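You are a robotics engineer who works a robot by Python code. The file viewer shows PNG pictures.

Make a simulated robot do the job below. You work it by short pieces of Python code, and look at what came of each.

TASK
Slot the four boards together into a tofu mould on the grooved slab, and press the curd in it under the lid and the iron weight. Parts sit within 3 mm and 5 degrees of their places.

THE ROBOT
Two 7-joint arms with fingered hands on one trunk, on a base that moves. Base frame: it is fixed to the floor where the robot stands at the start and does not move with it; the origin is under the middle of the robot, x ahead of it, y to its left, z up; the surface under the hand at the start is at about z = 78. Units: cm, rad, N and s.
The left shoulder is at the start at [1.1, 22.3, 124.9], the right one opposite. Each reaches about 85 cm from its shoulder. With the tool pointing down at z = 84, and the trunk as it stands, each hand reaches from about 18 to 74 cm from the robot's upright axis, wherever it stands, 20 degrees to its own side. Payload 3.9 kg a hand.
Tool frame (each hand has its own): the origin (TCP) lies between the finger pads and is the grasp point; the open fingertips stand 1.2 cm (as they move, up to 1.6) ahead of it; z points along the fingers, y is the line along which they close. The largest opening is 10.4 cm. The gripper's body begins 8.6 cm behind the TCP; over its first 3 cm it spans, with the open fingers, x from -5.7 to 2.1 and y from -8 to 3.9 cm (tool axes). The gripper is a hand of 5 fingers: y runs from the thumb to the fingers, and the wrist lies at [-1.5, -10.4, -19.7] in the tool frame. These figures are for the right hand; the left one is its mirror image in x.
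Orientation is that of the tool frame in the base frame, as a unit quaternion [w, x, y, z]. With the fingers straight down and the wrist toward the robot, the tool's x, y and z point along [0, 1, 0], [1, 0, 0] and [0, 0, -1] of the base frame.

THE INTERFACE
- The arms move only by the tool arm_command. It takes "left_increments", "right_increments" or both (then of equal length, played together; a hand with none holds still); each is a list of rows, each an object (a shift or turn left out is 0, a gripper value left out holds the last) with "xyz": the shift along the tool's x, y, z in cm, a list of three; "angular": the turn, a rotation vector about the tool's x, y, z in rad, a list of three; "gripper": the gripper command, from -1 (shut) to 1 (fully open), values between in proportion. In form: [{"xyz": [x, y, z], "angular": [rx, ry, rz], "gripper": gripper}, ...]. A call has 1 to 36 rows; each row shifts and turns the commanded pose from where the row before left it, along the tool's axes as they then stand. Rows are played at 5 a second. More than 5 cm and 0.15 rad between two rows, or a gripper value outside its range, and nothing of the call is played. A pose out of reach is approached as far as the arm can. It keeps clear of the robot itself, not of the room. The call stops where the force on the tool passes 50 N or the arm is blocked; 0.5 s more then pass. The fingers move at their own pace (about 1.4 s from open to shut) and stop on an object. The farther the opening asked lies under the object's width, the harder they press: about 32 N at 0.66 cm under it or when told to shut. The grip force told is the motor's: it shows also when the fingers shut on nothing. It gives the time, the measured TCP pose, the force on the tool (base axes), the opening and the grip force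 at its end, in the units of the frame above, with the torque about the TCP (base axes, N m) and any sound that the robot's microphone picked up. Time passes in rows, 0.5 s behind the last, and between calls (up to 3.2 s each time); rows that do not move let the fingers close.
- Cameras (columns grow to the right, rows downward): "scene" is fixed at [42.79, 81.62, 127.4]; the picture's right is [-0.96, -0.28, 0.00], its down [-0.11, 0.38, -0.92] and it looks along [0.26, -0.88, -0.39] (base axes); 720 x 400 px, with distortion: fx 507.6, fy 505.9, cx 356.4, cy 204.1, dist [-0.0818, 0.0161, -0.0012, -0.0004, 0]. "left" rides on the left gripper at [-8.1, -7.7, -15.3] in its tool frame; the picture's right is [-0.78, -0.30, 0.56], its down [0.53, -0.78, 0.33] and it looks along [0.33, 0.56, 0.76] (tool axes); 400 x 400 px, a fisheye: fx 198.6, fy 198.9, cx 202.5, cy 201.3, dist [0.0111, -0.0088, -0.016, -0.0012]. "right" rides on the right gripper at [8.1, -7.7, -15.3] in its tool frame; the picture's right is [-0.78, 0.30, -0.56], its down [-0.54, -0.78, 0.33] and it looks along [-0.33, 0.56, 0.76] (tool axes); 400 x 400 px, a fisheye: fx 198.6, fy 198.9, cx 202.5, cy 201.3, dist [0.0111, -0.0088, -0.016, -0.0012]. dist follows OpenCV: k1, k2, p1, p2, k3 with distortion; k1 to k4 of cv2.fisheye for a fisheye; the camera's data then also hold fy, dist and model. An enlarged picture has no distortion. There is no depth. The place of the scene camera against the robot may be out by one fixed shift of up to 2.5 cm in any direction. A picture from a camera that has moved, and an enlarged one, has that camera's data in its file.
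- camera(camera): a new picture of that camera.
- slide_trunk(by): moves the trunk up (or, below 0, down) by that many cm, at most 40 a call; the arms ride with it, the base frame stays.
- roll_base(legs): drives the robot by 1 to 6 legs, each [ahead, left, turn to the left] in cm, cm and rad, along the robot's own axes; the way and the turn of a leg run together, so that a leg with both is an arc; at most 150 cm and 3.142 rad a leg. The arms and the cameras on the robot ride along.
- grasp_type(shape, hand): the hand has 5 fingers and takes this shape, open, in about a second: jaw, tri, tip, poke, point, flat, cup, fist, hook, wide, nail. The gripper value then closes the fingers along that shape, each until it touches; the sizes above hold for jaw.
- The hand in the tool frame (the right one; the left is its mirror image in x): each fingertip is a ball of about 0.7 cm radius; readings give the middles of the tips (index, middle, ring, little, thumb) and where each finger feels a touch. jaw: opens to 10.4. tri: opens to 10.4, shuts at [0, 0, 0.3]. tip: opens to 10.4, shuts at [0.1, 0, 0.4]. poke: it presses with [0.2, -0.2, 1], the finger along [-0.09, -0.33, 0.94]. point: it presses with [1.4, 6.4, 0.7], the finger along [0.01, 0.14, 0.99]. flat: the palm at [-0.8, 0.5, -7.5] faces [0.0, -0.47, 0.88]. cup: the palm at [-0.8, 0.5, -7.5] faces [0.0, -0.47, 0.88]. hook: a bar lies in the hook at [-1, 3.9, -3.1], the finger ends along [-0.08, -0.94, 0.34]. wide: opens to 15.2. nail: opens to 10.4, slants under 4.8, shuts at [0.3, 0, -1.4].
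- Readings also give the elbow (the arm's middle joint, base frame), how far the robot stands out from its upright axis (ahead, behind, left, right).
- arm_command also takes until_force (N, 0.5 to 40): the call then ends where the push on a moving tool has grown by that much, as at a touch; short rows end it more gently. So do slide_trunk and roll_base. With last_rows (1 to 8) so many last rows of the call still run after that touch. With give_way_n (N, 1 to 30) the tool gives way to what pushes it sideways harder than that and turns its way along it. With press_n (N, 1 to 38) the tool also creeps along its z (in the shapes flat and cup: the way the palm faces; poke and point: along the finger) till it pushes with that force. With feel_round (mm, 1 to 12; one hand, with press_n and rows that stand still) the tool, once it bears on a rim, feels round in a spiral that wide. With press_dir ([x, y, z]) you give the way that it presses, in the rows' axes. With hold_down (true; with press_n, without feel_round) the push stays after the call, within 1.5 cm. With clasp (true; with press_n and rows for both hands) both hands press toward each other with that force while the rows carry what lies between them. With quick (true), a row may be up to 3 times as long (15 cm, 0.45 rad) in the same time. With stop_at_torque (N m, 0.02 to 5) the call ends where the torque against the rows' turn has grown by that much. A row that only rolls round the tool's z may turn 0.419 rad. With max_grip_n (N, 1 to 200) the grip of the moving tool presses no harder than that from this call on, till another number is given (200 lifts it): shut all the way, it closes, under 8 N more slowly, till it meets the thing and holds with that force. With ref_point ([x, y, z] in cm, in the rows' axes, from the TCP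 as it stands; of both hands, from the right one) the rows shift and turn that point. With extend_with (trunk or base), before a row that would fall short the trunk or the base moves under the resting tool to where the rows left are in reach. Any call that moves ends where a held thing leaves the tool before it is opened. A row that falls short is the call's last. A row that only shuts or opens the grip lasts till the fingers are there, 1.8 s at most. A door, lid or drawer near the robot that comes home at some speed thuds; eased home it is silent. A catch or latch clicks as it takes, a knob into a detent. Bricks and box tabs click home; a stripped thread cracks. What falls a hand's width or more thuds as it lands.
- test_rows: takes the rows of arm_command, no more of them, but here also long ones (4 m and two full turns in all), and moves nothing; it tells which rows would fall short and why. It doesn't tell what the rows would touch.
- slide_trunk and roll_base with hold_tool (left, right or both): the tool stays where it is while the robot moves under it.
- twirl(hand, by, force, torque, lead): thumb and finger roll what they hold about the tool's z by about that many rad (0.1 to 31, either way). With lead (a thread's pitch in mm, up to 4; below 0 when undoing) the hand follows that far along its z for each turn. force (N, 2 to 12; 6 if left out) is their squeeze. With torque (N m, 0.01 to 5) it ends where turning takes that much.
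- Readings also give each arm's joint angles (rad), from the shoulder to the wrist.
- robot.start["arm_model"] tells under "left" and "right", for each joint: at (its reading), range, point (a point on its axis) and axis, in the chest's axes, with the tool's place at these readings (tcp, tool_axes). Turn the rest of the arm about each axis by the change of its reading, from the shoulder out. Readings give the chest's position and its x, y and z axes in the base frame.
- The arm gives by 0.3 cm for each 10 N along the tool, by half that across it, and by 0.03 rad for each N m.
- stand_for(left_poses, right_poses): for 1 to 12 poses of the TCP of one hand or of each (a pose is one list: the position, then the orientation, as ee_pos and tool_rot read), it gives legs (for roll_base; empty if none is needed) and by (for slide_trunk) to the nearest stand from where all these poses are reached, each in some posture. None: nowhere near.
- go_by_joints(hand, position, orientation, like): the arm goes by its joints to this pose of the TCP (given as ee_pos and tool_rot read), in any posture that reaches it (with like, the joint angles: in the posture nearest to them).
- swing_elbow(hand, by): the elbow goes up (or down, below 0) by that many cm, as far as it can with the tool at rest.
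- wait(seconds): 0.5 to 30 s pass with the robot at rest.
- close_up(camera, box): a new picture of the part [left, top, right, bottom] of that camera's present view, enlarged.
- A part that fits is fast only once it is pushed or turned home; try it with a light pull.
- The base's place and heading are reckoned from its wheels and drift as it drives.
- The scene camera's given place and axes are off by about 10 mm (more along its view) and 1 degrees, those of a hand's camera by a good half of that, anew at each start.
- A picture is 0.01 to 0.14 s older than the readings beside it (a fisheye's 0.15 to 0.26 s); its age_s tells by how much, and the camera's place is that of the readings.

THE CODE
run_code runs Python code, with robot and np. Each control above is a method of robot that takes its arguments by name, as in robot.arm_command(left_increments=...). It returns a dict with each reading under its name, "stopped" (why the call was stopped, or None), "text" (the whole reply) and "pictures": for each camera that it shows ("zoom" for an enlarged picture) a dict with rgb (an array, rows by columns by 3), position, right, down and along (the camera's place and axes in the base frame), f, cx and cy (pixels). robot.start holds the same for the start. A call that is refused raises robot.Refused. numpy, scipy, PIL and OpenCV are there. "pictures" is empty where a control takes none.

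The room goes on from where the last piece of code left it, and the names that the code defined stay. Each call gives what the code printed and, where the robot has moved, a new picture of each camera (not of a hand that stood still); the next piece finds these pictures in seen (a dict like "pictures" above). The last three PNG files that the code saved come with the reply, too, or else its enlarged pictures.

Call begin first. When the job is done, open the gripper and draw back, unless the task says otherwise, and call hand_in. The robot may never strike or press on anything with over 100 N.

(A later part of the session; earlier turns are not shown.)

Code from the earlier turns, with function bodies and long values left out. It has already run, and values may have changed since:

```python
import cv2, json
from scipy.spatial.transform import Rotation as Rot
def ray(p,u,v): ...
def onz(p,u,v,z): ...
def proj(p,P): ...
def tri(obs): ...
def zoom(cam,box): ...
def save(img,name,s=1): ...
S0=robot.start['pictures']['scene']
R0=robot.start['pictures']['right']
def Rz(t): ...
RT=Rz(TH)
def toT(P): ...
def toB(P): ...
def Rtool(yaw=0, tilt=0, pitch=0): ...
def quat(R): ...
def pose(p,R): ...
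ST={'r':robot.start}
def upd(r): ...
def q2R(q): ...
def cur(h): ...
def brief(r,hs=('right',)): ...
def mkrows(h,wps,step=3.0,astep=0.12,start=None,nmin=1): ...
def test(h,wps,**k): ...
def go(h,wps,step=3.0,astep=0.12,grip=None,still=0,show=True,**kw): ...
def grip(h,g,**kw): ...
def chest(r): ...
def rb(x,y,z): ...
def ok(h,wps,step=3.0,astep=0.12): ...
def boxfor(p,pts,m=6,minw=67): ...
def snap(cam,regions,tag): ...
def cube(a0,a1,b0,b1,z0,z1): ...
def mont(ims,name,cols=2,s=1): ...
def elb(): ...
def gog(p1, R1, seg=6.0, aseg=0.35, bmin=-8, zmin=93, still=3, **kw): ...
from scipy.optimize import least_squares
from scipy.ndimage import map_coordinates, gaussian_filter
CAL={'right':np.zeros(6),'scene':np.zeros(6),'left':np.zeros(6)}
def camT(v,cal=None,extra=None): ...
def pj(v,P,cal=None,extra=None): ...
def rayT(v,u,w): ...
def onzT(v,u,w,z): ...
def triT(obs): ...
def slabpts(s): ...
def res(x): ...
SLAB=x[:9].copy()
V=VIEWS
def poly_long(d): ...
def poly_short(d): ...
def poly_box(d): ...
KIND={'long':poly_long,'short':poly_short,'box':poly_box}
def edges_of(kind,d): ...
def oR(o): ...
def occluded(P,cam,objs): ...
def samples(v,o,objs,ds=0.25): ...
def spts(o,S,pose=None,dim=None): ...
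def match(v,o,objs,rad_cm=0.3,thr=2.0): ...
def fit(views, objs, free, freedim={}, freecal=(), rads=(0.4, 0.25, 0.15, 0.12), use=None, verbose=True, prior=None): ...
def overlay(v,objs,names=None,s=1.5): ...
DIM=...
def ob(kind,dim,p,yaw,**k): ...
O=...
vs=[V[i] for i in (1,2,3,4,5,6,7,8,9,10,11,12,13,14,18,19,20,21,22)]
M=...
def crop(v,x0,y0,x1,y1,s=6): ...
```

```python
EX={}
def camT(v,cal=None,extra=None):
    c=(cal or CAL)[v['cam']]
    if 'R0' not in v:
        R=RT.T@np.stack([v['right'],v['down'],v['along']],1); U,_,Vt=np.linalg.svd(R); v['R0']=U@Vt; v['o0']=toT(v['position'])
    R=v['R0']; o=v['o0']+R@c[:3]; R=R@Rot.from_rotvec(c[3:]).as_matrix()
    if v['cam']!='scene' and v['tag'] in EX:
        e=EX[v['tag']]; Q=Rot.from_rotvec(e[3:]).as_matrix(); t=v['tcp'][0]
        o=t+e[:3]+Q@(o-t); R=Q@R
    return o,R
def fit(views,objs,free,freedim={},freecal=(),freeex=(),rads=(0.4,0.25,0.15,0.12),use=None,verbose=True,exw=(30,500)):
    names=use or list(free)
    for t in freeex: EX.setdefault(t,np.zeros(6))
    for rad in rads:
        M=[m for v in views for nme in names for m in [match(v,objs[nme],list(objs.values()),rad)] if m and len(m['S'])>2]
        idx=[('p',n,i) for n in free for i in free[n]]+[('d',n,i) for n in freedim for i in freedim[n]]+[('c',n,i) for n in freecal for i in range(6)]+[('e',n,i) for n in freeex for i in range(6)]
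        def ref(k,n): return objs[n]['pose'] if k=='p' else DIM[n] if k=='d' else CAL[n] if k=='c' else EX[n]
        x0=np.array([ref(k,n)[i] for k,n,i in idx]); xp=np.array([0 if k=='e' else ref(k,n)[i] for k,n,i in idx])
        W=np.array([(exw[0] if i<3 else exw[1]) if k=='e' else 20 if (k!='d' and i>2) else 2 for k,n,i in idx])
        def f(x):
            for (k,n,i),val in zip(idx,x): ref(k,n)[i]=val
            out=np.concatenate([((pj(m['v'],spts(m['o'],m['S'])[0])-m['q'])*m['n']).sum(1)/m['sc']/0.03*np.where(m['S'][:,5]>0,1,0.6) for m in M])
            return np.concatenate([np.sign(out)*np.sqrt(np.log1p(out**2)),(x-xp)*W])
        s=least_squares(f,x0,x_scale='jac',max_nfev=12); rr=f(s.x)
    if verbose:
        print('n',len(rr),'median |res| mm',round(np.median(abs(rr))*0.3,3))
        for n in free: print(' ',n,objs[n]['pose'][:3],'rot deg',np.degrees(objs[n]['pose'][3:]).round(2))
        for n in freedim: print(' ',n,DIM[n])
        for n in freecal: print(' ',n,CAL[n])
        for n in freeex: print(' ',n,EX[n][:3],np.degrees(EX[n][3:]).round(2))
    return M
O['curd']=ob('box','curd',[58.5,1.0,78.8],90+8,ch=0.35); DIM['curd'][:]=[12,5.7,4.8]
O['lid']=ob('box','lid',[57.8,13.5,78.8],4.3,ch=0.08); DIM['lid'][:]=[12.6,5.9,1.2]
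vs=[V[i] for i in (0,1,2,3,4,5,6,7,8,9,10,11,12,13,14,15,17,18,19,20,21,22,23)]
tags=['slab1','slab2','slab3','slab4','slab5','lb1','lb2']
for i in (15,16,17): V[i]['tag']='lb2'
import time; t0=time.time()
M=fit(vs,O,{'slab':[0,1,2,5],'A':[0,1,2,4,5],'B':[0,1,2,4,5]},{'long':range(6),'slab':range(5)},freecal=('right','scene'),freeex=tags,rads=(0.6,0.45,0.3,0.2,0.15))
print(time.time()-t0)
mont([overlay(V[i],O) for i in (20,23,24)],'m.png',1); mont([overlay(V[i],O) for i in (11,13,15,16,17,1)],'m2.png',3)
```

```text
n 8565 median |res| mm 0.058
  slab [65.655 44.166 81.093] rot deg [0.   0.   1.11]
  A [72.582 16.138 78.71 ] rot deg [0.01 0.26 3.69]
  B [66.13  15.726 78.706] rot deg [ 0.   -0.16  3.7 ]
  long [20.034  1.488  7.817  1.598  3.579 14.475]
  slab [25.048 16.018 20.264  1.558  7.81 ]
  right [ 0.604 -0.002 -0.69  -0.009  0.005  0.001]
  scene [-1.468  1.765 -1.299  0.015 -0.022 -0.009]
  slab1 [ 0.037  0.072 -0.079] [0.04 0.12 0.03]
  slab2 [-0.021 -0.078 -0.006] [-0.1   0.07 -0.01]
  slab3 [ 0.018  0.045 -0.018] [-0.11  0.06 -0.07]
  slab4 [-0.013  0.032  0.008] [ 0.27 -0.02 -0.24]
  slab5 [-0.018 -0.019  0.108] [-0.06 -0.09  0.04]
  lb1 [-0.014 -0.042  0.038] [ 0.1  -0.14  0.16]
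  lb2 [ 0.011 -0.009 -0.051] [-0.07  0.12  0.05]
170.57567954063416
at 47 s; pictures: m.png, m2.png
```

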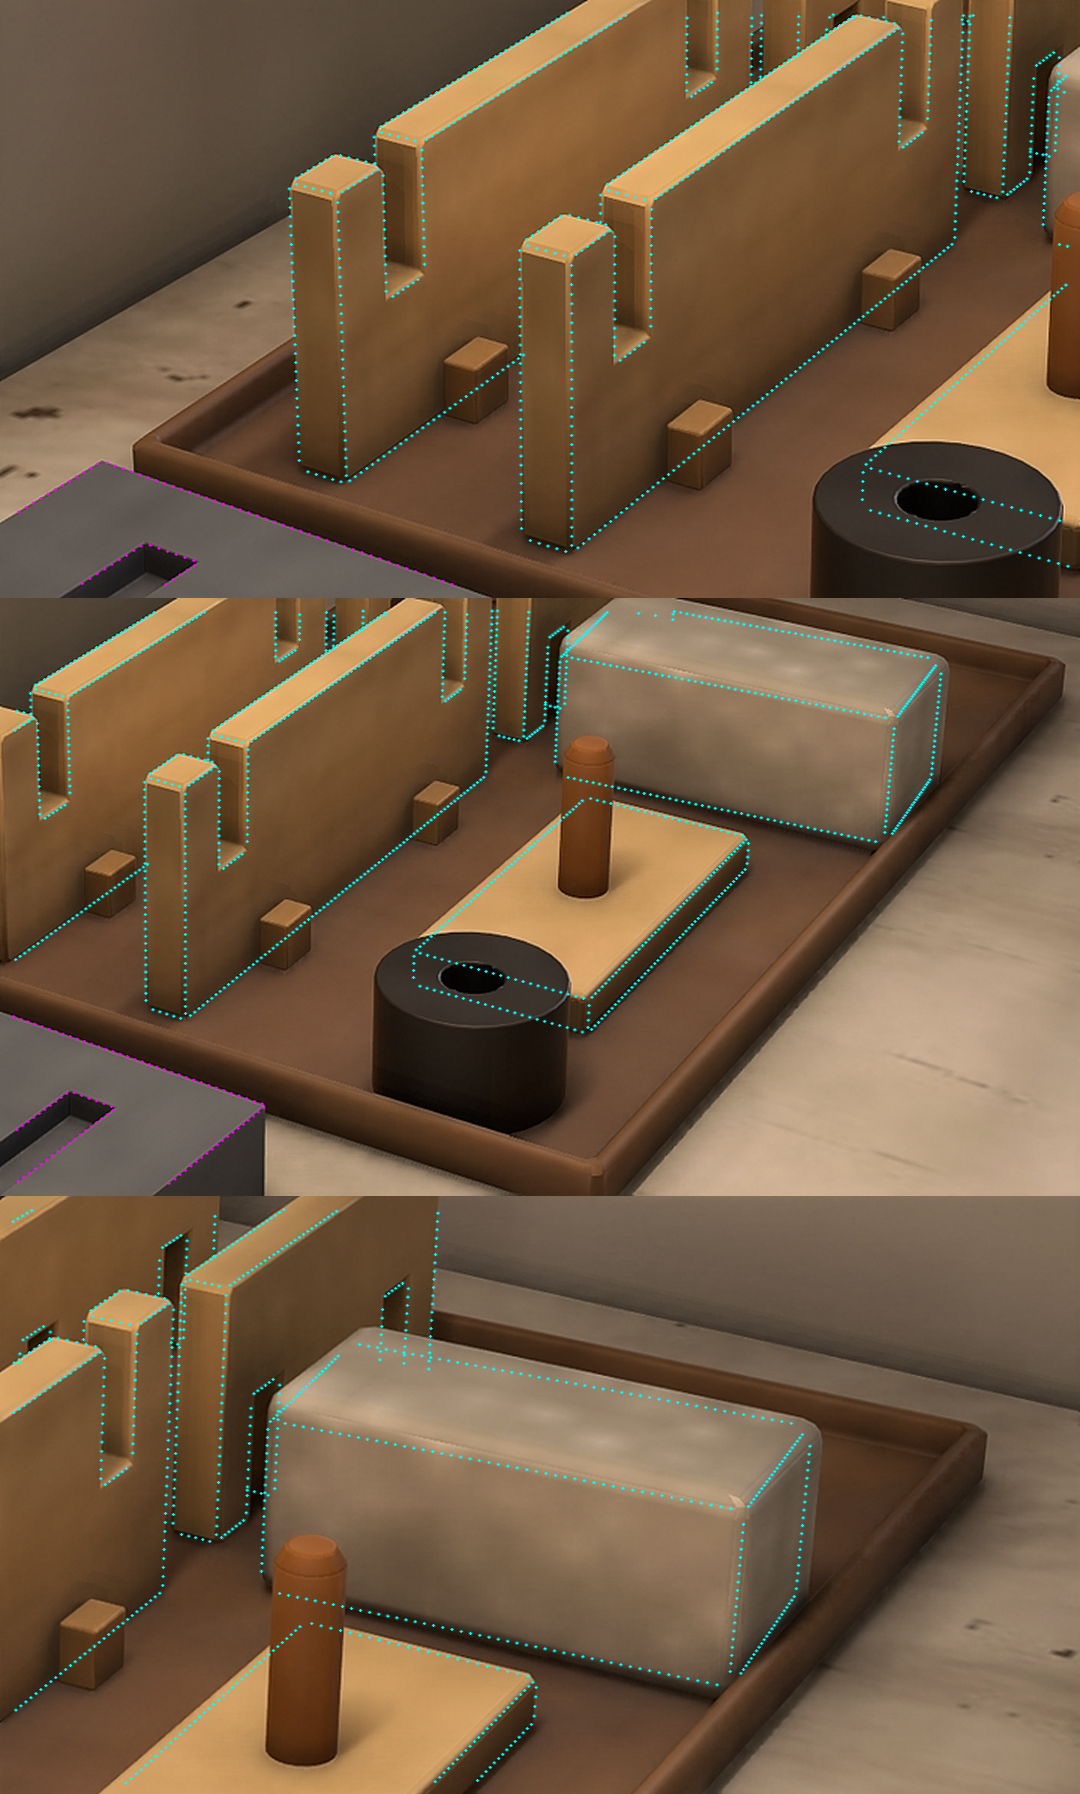

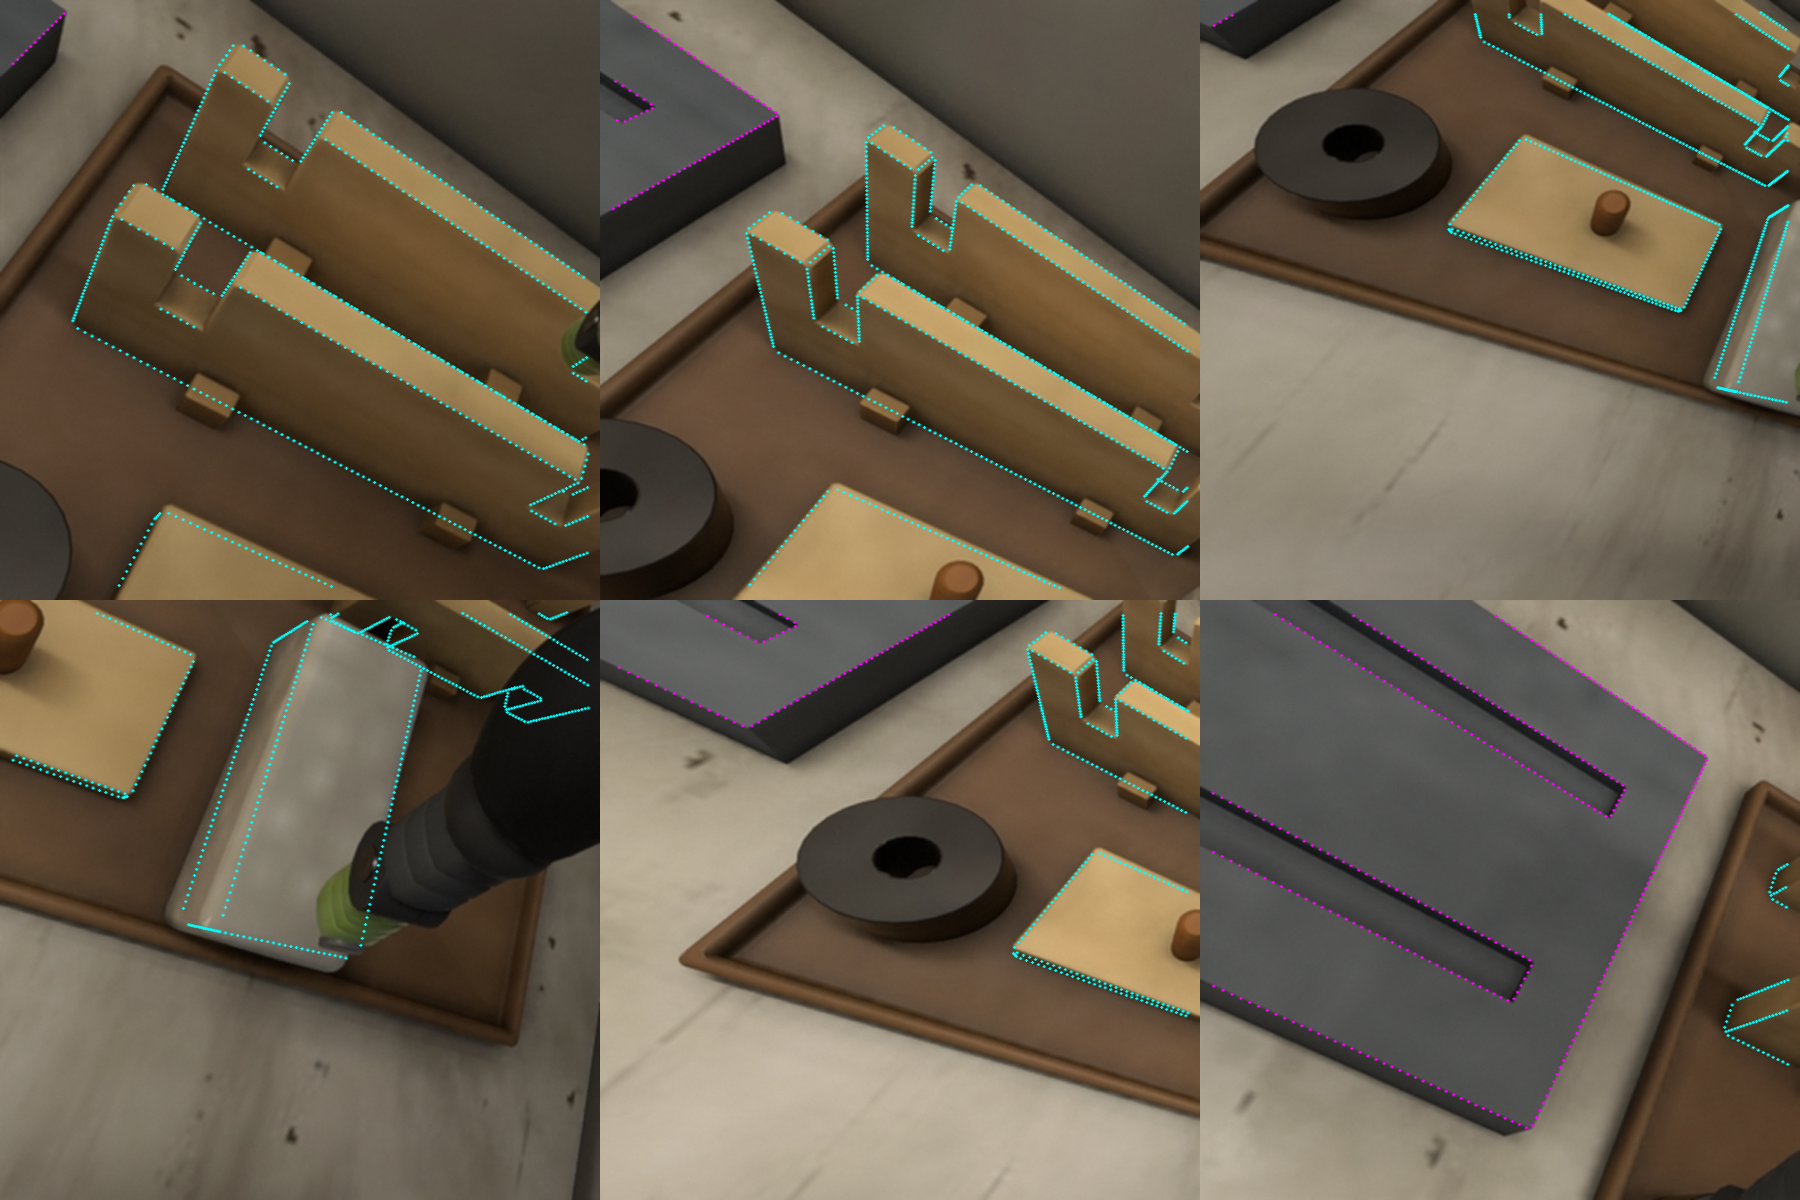

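```python
import functools
_eo=edges_of
@functools.lru_cache(maxsize=256)
def _eoc(kind,d):
    E,B=_eo(kind,np.array(d)); return E,B,np.array([e[0] for e in E]),np.array([e[1] for e in E])
def edges_of(kind,d): return _eoc(kind,tuple(d))[:2]
def spts(o,S,pose=None,dim=None):
    _,_,p,q=_eoc(o['kind'],tuple(DIM[o['dim']] if dim is None else dim)); pose=o['pose'] if pose is None else pose
    k=S[:,0].astype(int); T=(q[k]-p[k]); X=p[k]+T*S[:,1:2]+S[:,2:5]; R=oR({'pose':pose}); T=T/np.linalg.norm(T,axis=1)[:,None]
    return X@R.T+pose[:3],T@R.T
t0=time.time()
O['lid']['pose'][2]=78.72;O['curd']['pose'][2]=78.72;O['C']['pose'][2]=O['D']['pose'][2]=78.72; DIM['curd'][:]=[12.4,5.9,5.0]; DIM['short'][1]=1.48
M=fit([V[i] for i in (11,12,13,14,15,16,17,21,22,23,24)],O,{'lid':[0,1,5],'curd':[0,1,5]},{'lid':range(3),'curd':range(3)},rads=(0.4,0.25,0.15))
M=fit([V[i] for i in (12,14,16,21,22,24)],O,{'C':[0,1,5],'D':[0,1,5]},{'short':[0,1,2,3,4]},rads=(0.4,0.25,0.15))
print(time.time()-t0)
def corr(p,cam):
    q=dict(p); q['cam']=cam; q['tag']='x'; o,R=camT(q); q['position']=toB(o); Rb=RT@R; q['right'],q['down'],q['along']=Rb.T; return q
for nm,s,r_ in [('shelf front left top',(744,148),(522,107)),('shelf front right top',(808,132),(738,342))]:
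    X,e=tri([(corr(S0,'scene'),s[0]/2,s[1]/2),(corr(R0,'right'),r_[0]/2.5,r_[1]/2.5)]); print(nm,toT(X),e)
r=upd(robot.grasp_type(shape='tri',hand='right')); print(r['right_fingertips'])
for g in (0,-0.4,-0.75):
    r=grip('right',g); print(r['right_fingertips'])
```

```text
n 1564 median |res| mm 0.084
  lid [57.896 13.535 78.72 ] rot deg [0.   0.   3.63]
  curd [58.246  1.22  78.72 ] rot deg [ 0.    0.   93.83]
  lid [12.602  6.024  1.385]
  curd [12.335  5.661  5.369]
n 1173 median |res| mm 0.088
  C [67.344 -3.803 78.72 ] rot deg [0.   0.   3.81]
  D [73.855 -3.426 78.72 ] rot deg [0.   0.   3.79]
  short [13.023  1.469  7.026  1.571  3.596  7.9  ]
3.8936781883239746
shelf front left top [ 69.625  12.391 113.251] [0.060333993262633785, 0.06033399326263317]
shelf front right top [ 70.161  -0.473 113.342] [0.038374474241570505, 0.03837447424155502]
[[0.84, 5.75, 0.26], [-0.93, 5.89, 0.33], [-2.53, -0.7, -5.32], [-3.57, -0.9, -5.66], [-0.04, -6.05, 0.21]]
t 49.1 stopped: None
  right p [59.049  3.939 94.77 ] y [1.0, -0.001, 0.007] z [0.007, -0.0, -1.0] F [-0.396  0.924 -0.9  ] T [-0.006  0.019  0.   ] w 5.18 gf 0.0 elb [ 29.339 -10.378  94.92 ]
[[0.92, 3.25, 0.36], [-0.87, 3.26, 0.39], [-2.45, -0.75, -5.42], [-3.6, -0.8, -6.27], [0.05, -3.45, 0.37]]
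t 50.5 stopped: None
  right p [59.049  3.939 94.77 ] y [1.0, -0.001, 0.007] z [0.007, -0.0, -1.0] F [-0.913  0.236 -1.   ] T [0.004 0.022 0.02 ] w 2.97 gf 0.1 elb [ 29.339 -10.378  94.92 ]
[[0.9, 2.34, 0.33], [-0.92, 2.32, 0.35], [-2.45, -0.75, -5.42], [-3.59, -0.76, -6.11], [0.0, -2.33, 0.32]]
t 52.0 stopped: None
  right p [59.049  3.939 94.77 ] y [1.0, -0.001, 0.007] z [0.007, -0.0, -1.0] F [-0.07  -0.442  0.   ] T [0.029 0.009 0.01 ] w 1.03 gf 0.0 elb [ 29.339 -10.378  94.92 ]
[[0.91, 1.33, 0.37], [-0.85, 1.37, 0.37], [-2.5, -0.67, -5.59], [-3.72, -0.87, -6.21], [0.05, -1.49, 0.33]]
at 52 s; pictures: scene, right
```

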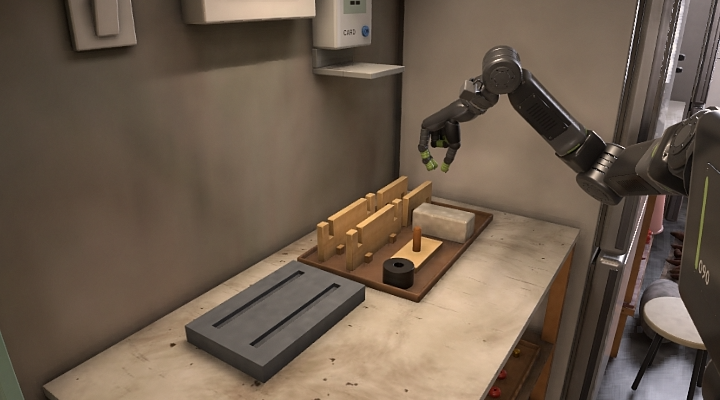

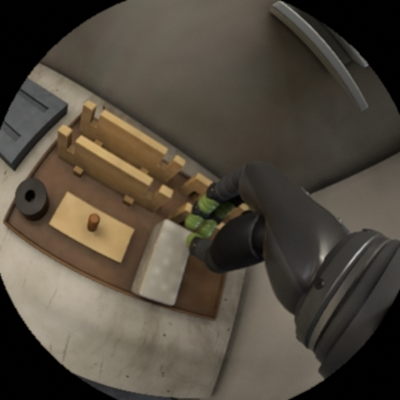

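```python
yB=np.degrees(O['B']['pose'][5]); pB=O['B']['pose'][:3]
r=grip('right',-0.25)
gog([63,12,92],Rtool(yB)); gog([pB[0],pB[1],89.5],Rtool(yB))
ps=robot.camera(camera='scene')['pictures']['scene']
def corrbox(p,cam,pts,**k): return boxfor(corr(p,cam),pts,**k)
def snap(cam,regions,tag):
    p=robot.camera(camera=cam)['pictures'][cam]; out=[]
    for pts in regions:
        z=zoom(cam,corrbox(p,cam,pts)); z['cam']=cam; z['tag']=tag; z['tcp']=cur('right'); out.append(z)
    return p,out
p,o=snap('scene',[cube(62,70,12,20,85,97)],'t')
mont(o,'m.png',1,1.5); print(ST['r']['right_fingertips'])
```

```text
t 53.4 stopped: None
  right p [59.049  3.939 94.77 ] y [1.0, -0.001, 0.007] z [0.007, -0.0, -1.0] F [-0.196 -0.376  0.2  ] T [-0.003  0.01   0.01 ] w 3.62 gf 0.1 elb [ 29.339 -10.378  94.92 ]
elbow pinched [31.647 -8.256 94.43 ]
t 54.4 stopped: None
  right p [60.785  7.81  93.44 ] y [0.999, 0.032, 0.0] z [0.0, -0.003, -1.0] F [-0.542 -0.276 -0.1  ] T [-0.045 -0.025 -0.01 ] w 3.62 gf 0.1 elb [31.647 -8.256 94.43 ]
t 58.0 stopped: None
  right p [66.217 15.856 89.66 ] y [0.998, 0.069, -0.002] z [-0.002, 0.004, -1.0] F [ 0.106  0.662 -0.2  ] T [-0.016 -0.016  0.   ] w 3.62 gf 0.1 elb [36.036 -4.25  95.18 ]
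[[0.95, 2.75, 0.4], [-0.94, 2.76, 0.37], [-2.53, -0.65, -5.5], [-3.72, -0.87, -6.21], [-0.01, -2.73, 0.31]]
at 58 s; pictures: scene, right, m.png
```

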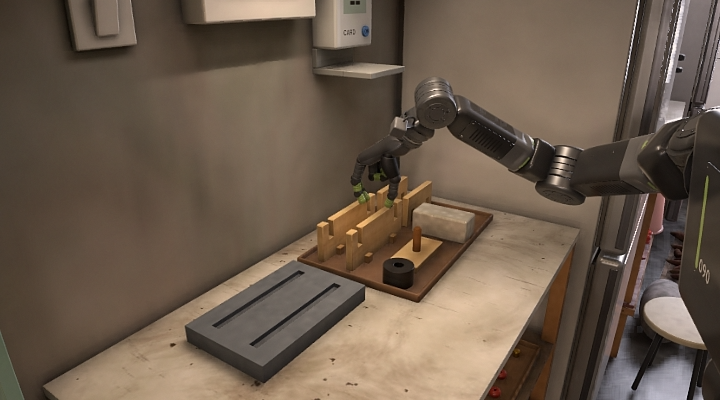

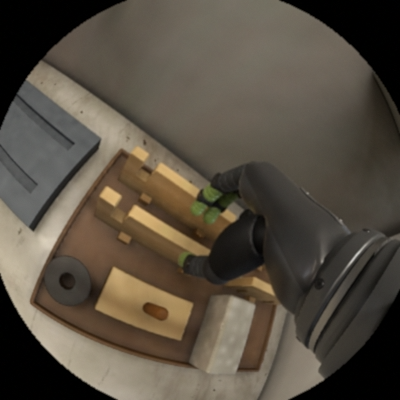

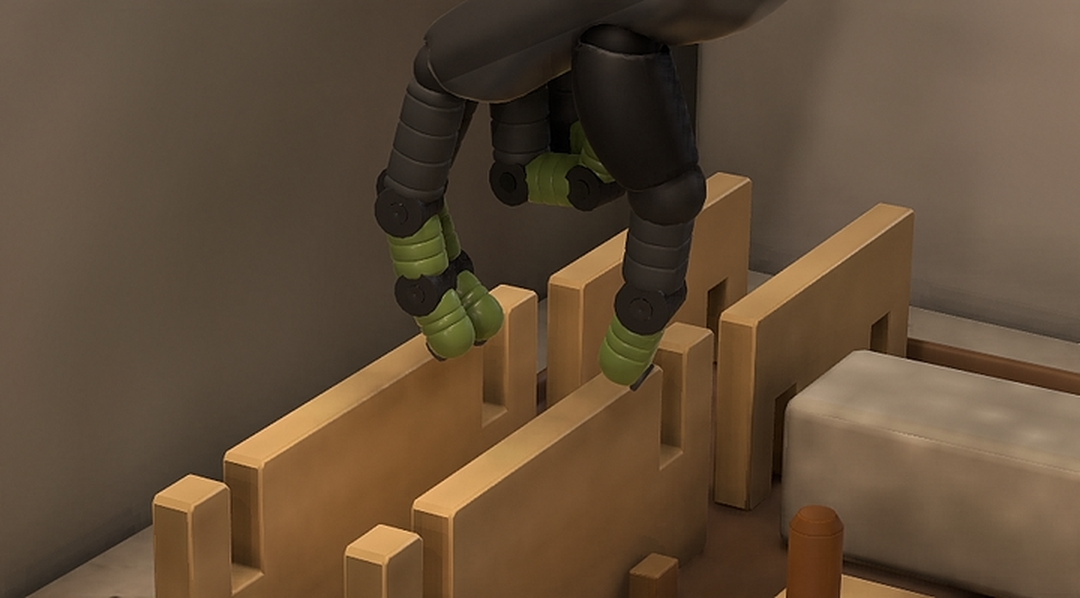

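```python
def tips():
    p,R=cur('right'); return p+(np.array(ST['r']['right_fingertips'])@(RT.T@R).T)
def drawtips(v,im,s=1.5):
    o_,Rc=camT(v)
    for P in tips()[[0,1,4]]:
        u,w=(pj(v,P)[0]+0.5)*s-0.5; rad=0.7*v['f']/((P-o_)@Rc[:,2])*s
        cv2.circle(im,(int(u*8),int(w*8)),int(rad*8),(255,0,0),1,cv2.LINE_AA,3)
    return im
r=grip('right',-0.4)
r=go('right',[([pB[0],pB[1],85.0],Rtool(yB))],step=0.6,until_force=4,still=3)
p,o=snap('scene',[cube(62,70,12,20,82,90)],'t'); p2,o2=snap('right',[cube(62,70,12,20,84,87)],'t')
mont([drawtips(v,overlay(v,O,['A','B'])) for v in o+o2],'m.png',2)
```

```text
t 59.0 stopped: None
  right p [66.22  15.878 89.65 ] y [0.998, 0.07, -0.002] z [-0.002, 0.004, -1.0] F [-0.005 -0.316 -0.8  ] T [-0.019 -0.006  0.   ] w 3.24 gf 0.1 elb [36.168 -4.272 94.95 ]
t 61.6 stopped: None
  right p [66.131 15.661 84.98 ] y [0.998, 0.07, 0.005] z [0.005, -0.003, -1.0] F [-0.176 -1.104 -0.4  ] T [0.035 0.022 0.01 ] w 3.24 gf 0.1 elb [34.568 -5.28  93.6  ]
at 62 s; pictures: scene, right
```

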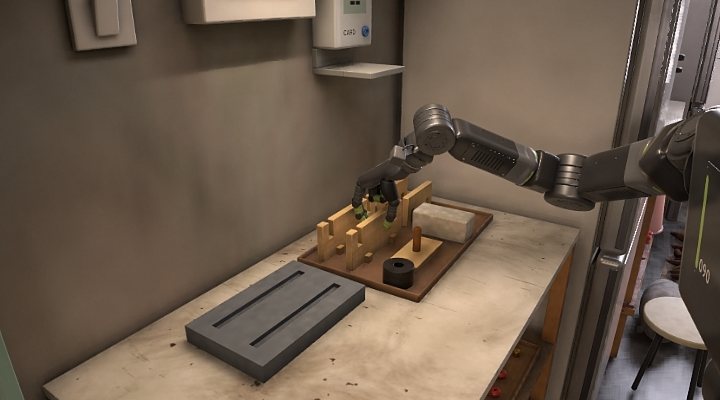

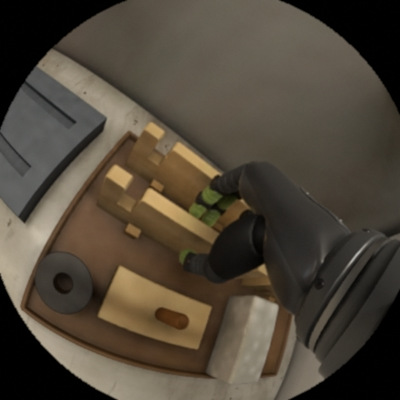

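View /workdir/runs/start0/m.png

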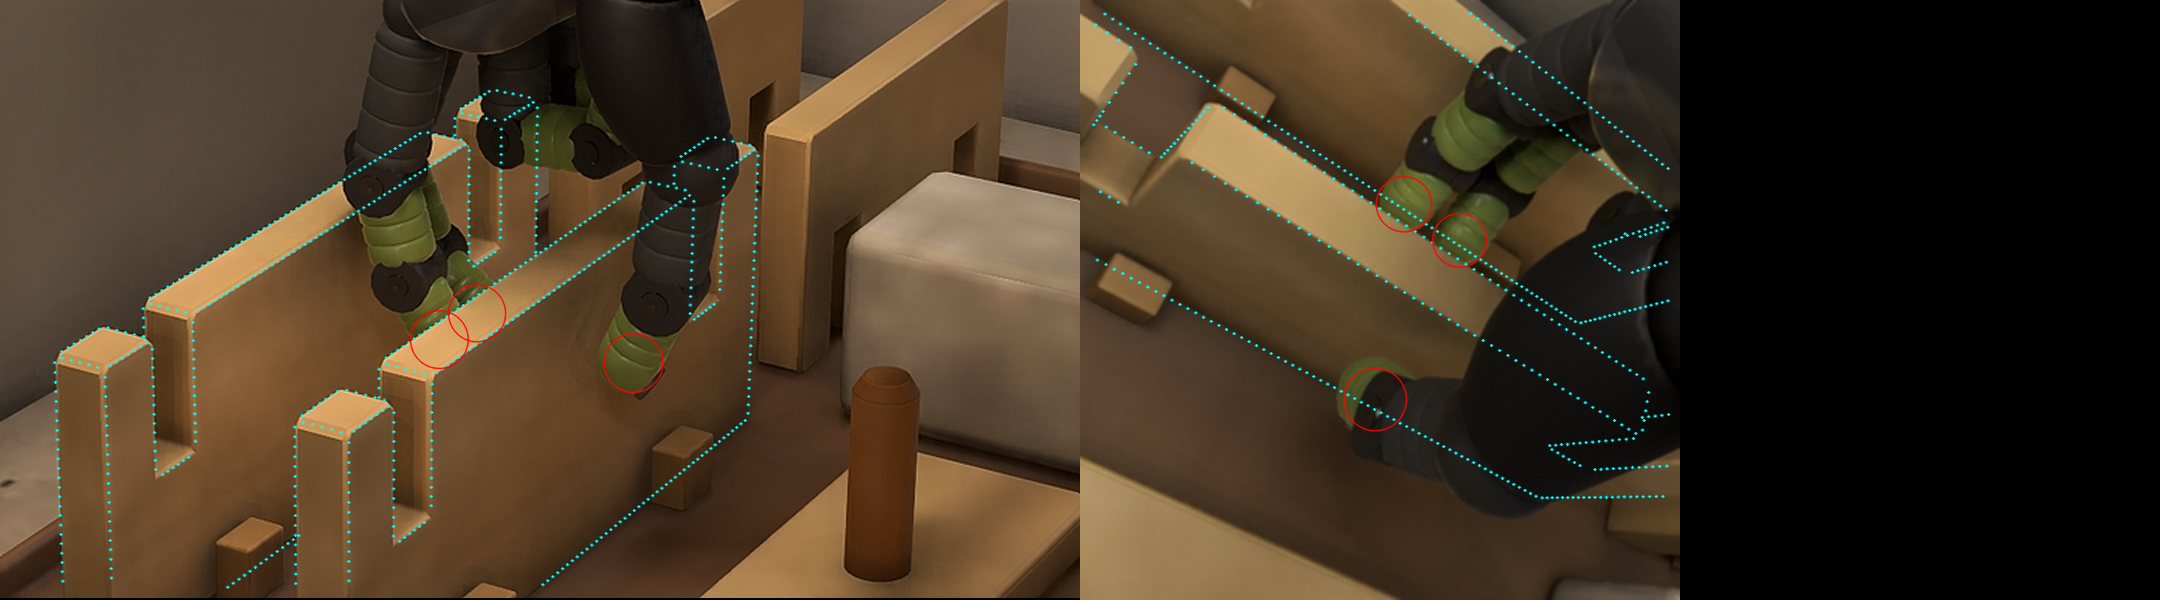

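```python
r=grip('right',-0.65)
r=grip('right',-1,max_grip_n=22); print(r['text'])
```

```text
t 63.1 stopped: None
  right p [66.134 15.651 84.99 ] y [0.998, 0.069, 0.005] z [0.005, -0.006, -1.0] F [ 0.693 -0.201 -0.5  ] T [ 0.01   0.003 -0.01 ] w 1.71 gf 0.1 elb [34.568 -5.28  93.6  ]
t 64.6 stopped: None
  right p [66.144 15.654 84.95 ] y [0.998, 0.069, 0.005] z [0.005, -0.003, -1.0] F [ 1.054  0.647 -0.1  ] T [-0.025  0.013  0.01 ] w 0.67 gf 22.3 elb [34.568 -5.28  93.6  ]
   right_touch [[0.88, 0.7, 0.38], [-0.81, 0.66, 0.41], None, None, [-0.04, -0.68, 0.38]]
time: 64.6
left_ee_pos: [33.55, 70.5, 60.12]
left_tool_rot: [0.0, 0.703, 0.711, -0.002]
left_force: [0.0, 0.2, -0.5]
left_mean force: [0.22, 0.09, -0.2]
left_ft_torque: [-0.01, 0.0, 0.01]
left_grip_width: 10.37
left_grip_force: 0.2
left_shape: jaw
left_fingertips: [[-0.61, 5.75, 0.27], [1.08, 5.81, 0.41], [2.75, 5.96, 0.04], [4.33, 5.67, -1.94], [-0.01, -5.96, 0.28]]
left_joint angles: [0.288, 1.532, -1.499, 2.145, -0.651, -0.719, 2.089]
left_elbow: [17.0, 87.72, 105.03]
right_ee_pos: [67.79, -4.96, 84.95]
right_tool_rot: [0.003, 0.786, 0.619, 0.0]
right_force: [1.2, 0.3, -0.1]
right_mean force: [0.28, 0.0, 0.08]
right_ft_torque: [-0.02, 0.02, 0.01]
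right_grip_width: 0.67
right_grip_force: 22.3
right_shape: tri
right_fingertips: [[0.92, 1.19, 0.46], [-0.84, 1.11, 0.44], [-2.36, -0.64, -6.3], [-3.58, -0.69, -6.8], [0.04, -1.21, 0.22]]
right_touch: [[0.88, 0.7, 0.38], [-0.81, 0.66, 0.41], -, -, [-0.04, -0.68, 0.38]]
right_joint angles: [0.806, 0.927, -0.442, 1.782, 0.714, -1.468, 0.653]
right_elbow: [31.38, -15.43, 93.6]
right joints allow a turn about the tool's z of: [0.873, -2.269]
trunk travel left (down, up): [-20.3, 18.8]
robot x, y, heading: [12.0, 32.45, 0.01]
stands out: [60.2, 41.4, 61.6, 55.9]
chest position: [12.81, 32.61, 108.78]
chest axes: [[0.992, 0.0094, -0.1261], [-0.0095, 1.0, -0.0002], [0.1261, 0.0014, 0.992]]
stops so far: 1
at 65 s; pictures: scene, right
```

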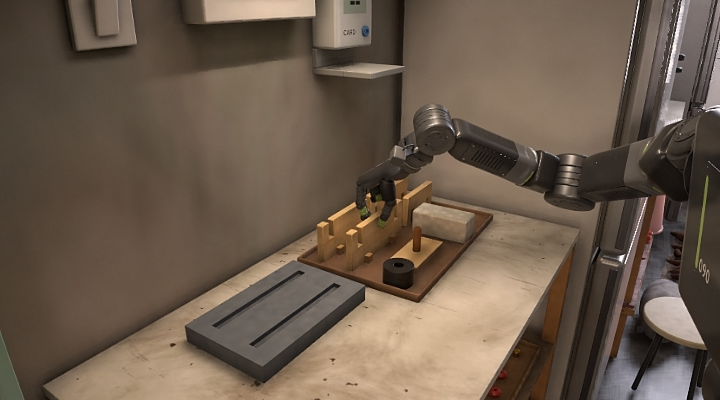

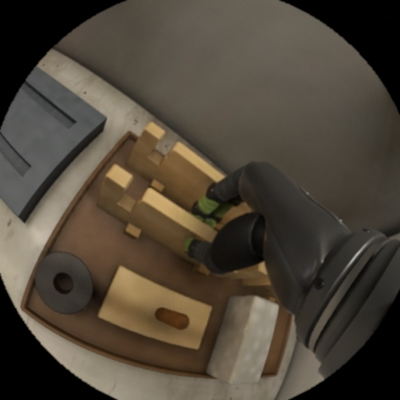

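```python
HELD={}
def attach(n):
    p,R=cur('right'); R=RT.T@R; o=O[n]; HELD.clear(); HELD.update(n=n,t=R.T@(o['pose'][:3]-p),R=R.T@oR(o))
def setpose(o,p,R):
    e=Rot.from_matrix(R).as_euler('xyz'); o['pose'][:3]=p; o['pose'][3:]=e
def predict():
    p,R=cur('right'); R=RT.T@R; setpose(O[HELD['n']],p+R@HELD['t'],R@HELD['R'])
def ends(n):
    o=O[n]; L,t,H=DIM[o['dim']][:3]; R=oR(o)
    def reg(y0,y1): return [o['pose'][:3]+R@np.array([x,y,z]) for x in(-t/2-1,t/2+1) for y in(y0,y1) for z in(-1,H)]
    return reg(L/2+1,L/2-7),reg(-L/2-1,-L/2+7)
CNT=[0]
def measure(n,ref=None,rads=(0.5,0.3,0.2,0.12),show=True,regs=None,hregs=None,names=None,pred=True,dof=range(6)):
    CNT[0]+=1; tag='m%d'%CNT[0]
    if pred and HELD.get('n')==n: predict()
    rg=regs or ends(n)
    _,a=snap('scene',rg,tag); _,b=snap('right',hregs or rg,tag); vs=a+b
    if ref: fit(b,O,{},freeex=[tag],use=ref,rads=(0.35,0.2,0.12),exw=(15,300))
    M=fit(vs,O,{n:list(dof)},rads=rads)
    print('  per view',[(m['v']['cam'][0],len(m['S']),round(float(np.median(abs(((pj(m['v'],spts(m['o'],m['S'])[0])-m['q'])*m['n']).sum(1)/m['sc'])))*10,2)) for m in M])
    if HELD.get('n')==n: attach(n); print('  in hand',HELD['t'],Rot.from_matrix(HELD['R']).as_euler('xyz',degrees=True).round(2))
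    if show:
        ims=[overlay(v,O,names or [n]+(ref or []),s=1.35) for v in vs]
        k=len(a); top=np.hstack(ims[:k]); bot=np.hstack(ims[k:]); mont([top,bot],'m%d.png'%CNT[0],1,min(1,1950/max(top.shape[1],bot.shape[1])))
    return vs
attach('B'); print(HELD)
p,R=cur('right')
r=go('right',[(p+[0,0,3.6],R)],step=0.6,still=4); print(r['right_mean force'])
vs=measure('B',ref=['A','slab'])
```

```text
{'n': 'B', 't': array([ 0.096, -0.039,  6.244]), 'R': array([[-0.004,  1.   , -0.004],
       [ 1.   ,  0.004,  0.002],
       [ 0.002, -0.004, -1.   ]])}
t 66.7 stopped: None
  right p [66.046 15.665 88.5  ] y [0.998, 0.069, 0.005] z [0.005, -0.003, -1.0] F [ 0.592 -0.547 -1.2  ] T [ 0.038 -0.02  -0.02 ] w 0.67 gf 21.8 elb [35.551 -4.707 94.74 ]
   right_touch [[0.93, 0.7, 0.38], [-0.76, 0.69, 0.39], None, None, [0.01, -0.74, 0.27]]
[0.07, 0.24, -0.76]
n 133 median |res| mm 0.053
  m1 [ 0.013 -0.074  0.088] [-0.03  0.28  0.11]
n 773 median |res| mm 0.095
  B [65.998 15.571 82.287] rot deg [-0.62  0.52  3.71]
  per view [('s', 264, 0.06), ('s', 264, 0.12), ('r', 148, 0.2), ('r', 91, 0.16)]
  in hand [-0.068 -0.083  6.213] [179.59  -0.79  90.23]
at 67 s; pictures: scene, right, m1.png
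```

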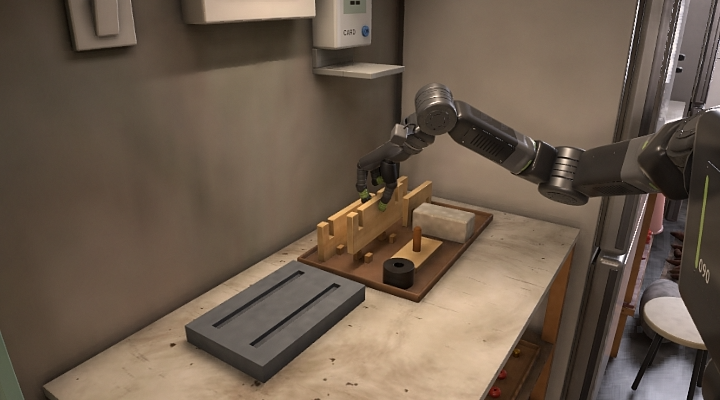

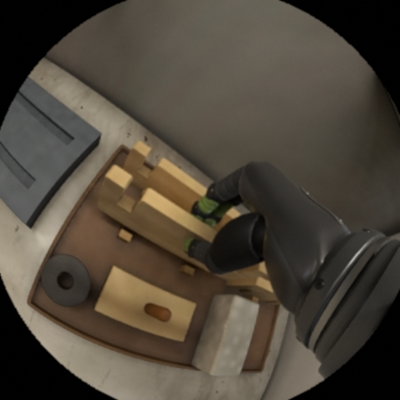

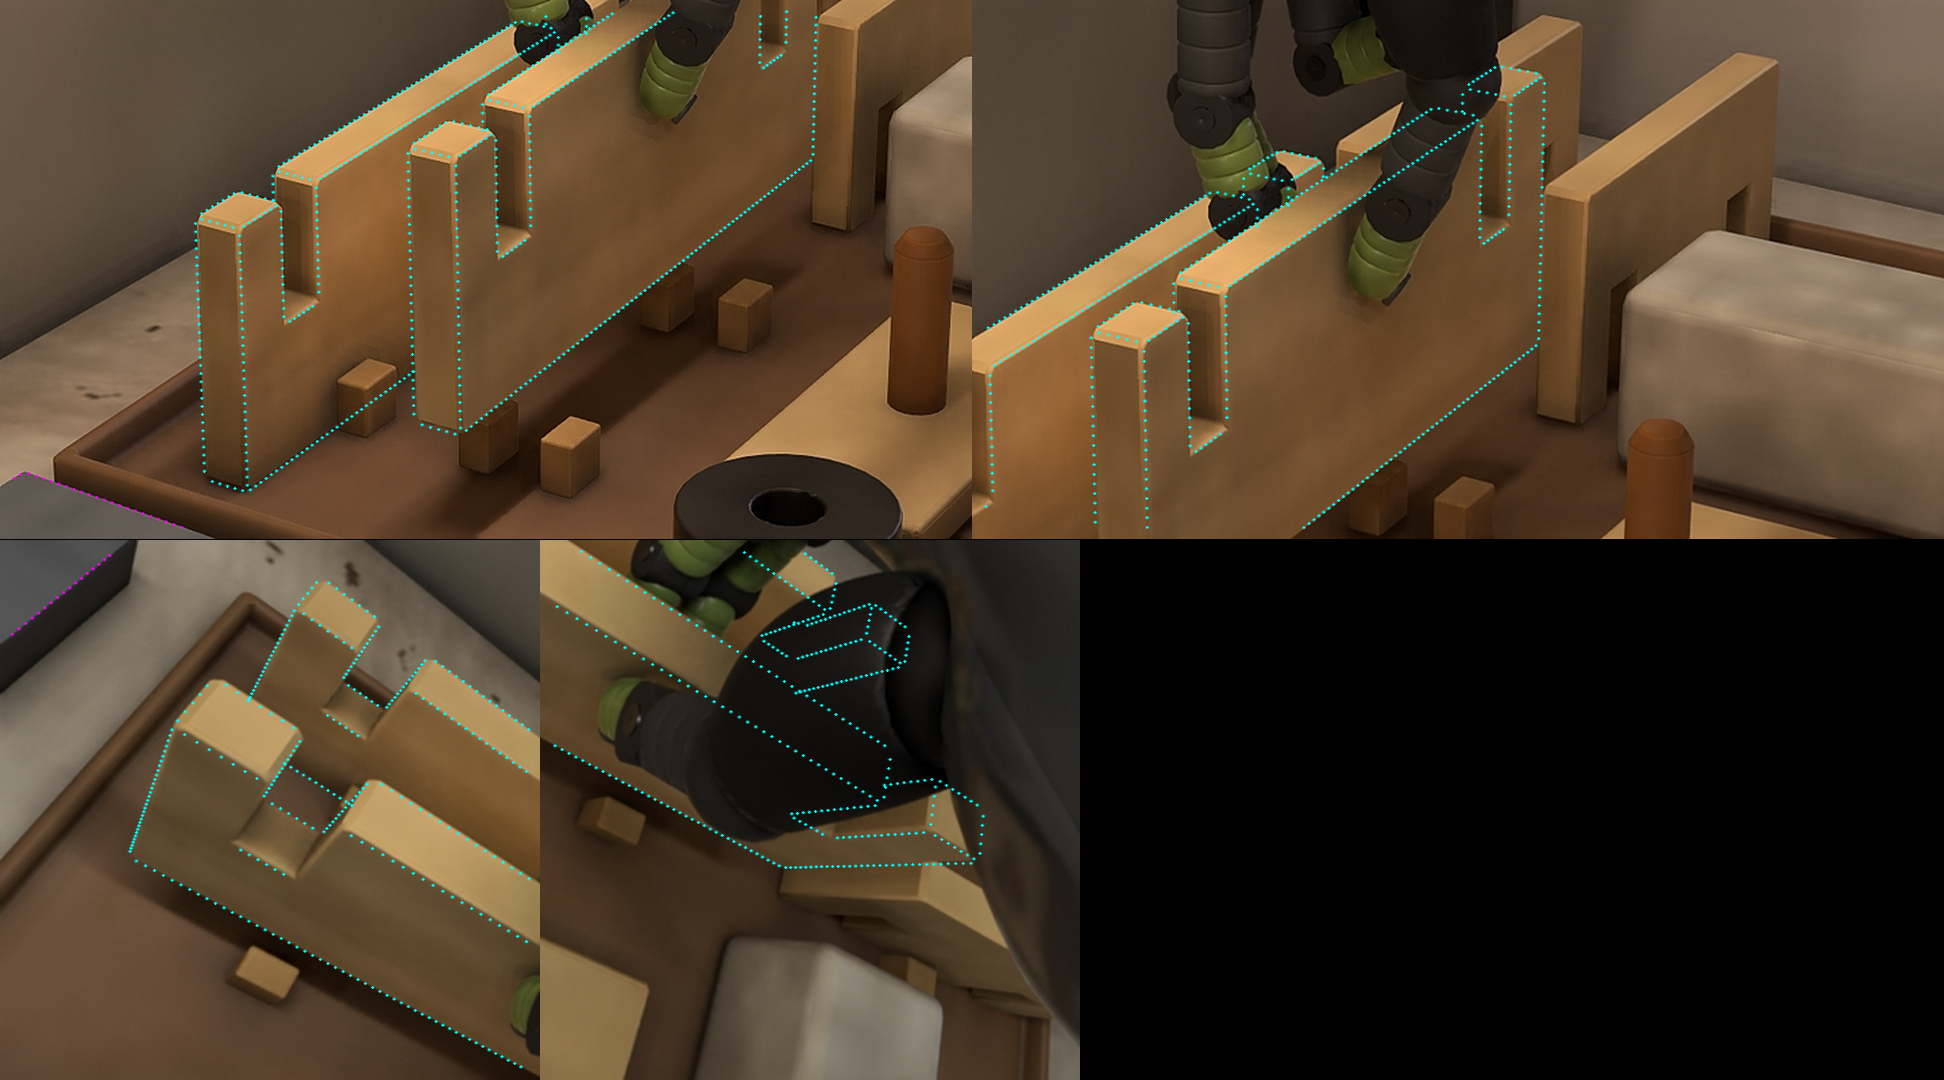

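```python
def slabpt(x,y,z=0): return O['slab']['pose'][:3]+oR(O['slab'])@np.array([x,y,z])
def tcp_for(p,Robj):
    R=Robj@HELD['R'].T; return np.array(p)-R@HELD['t'], RT@R
Rs=oR(O['slab'])
p,R=cur('right')
gog([66,39,88.7],R,step=2)
pt,Rt=tcp_for(slabpt(3.905,0,0.7),Rs); print(pt)
gog(pt,Rt,step=1.5)
vs=measure('B',ref=['slab'])
def rel(n,x,y,yaw=0):
    o=O[n]; d=(o['pose'][:3]-slabpt(x,y))@Rs; e=Rot.from_matrix((Rs@Rz(np.radians(yaw))).T@oR(o)).as_euler('xyz',degrees=True); print('  rel',n,d,e.round(2)); return d,e
rel('B',3.905,0)
```

```text
t 71.2 stopped: None
  right p [66.226 38.874 88.65 ] y [0.998, 0.069, 0.005] z [0.005, -0.006, -1.0] F [-0.216  0.351 -1.   ] T [-0.035 -0.022 -0.01 ] w 0.67 gf 22.2 elb [42.825 13.325 93.94 ]
   right_touch [[0.87, 0.69, 0.32], [-0.81, 0.66, 0.41], None, None, [0.02, -0.68, 0.39]]
[69.556 44.265 88.006]
t 74.1 stopped: None
  right p [69.374 44.186 87.97 ] y [0.999, 0.03, 0.015] z [0.015, 0.007, -1.0] F [ 0.622 -0.643 -1.4  ] T [-0.007 -0.013 -0.02 ] w 0.68 gf 21.8 elb [42.945 18.898 95.66 ]
   right_touch [[0.78, 0.62, 0.43], [-0.64, 0.57, 0.38], None, None, [0.08, -0.76, 0.31]]
n 86 median |res| mm 0.029
  m2 [0.019 0.093 0.035] [0.06 0.   0.09]
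n 761 median |res| mm 0.094
  B [69.342 44.22  81.675] rot deg [-0.01 -0.41 -0.96]
  per view [('s', 264, 0.15), ('s', 240, 0.12), ('r', 151, 0.08), ('r', 100, 0.1)]
  in hand [-0.005 -0.124  6.293] [179.59  -0.43  92.68]
  rel B [-0.217 -0.017  0.583] [-0.01 -0.41 -2.06]
at 74 s; pictures: scene, right, m2.png
```

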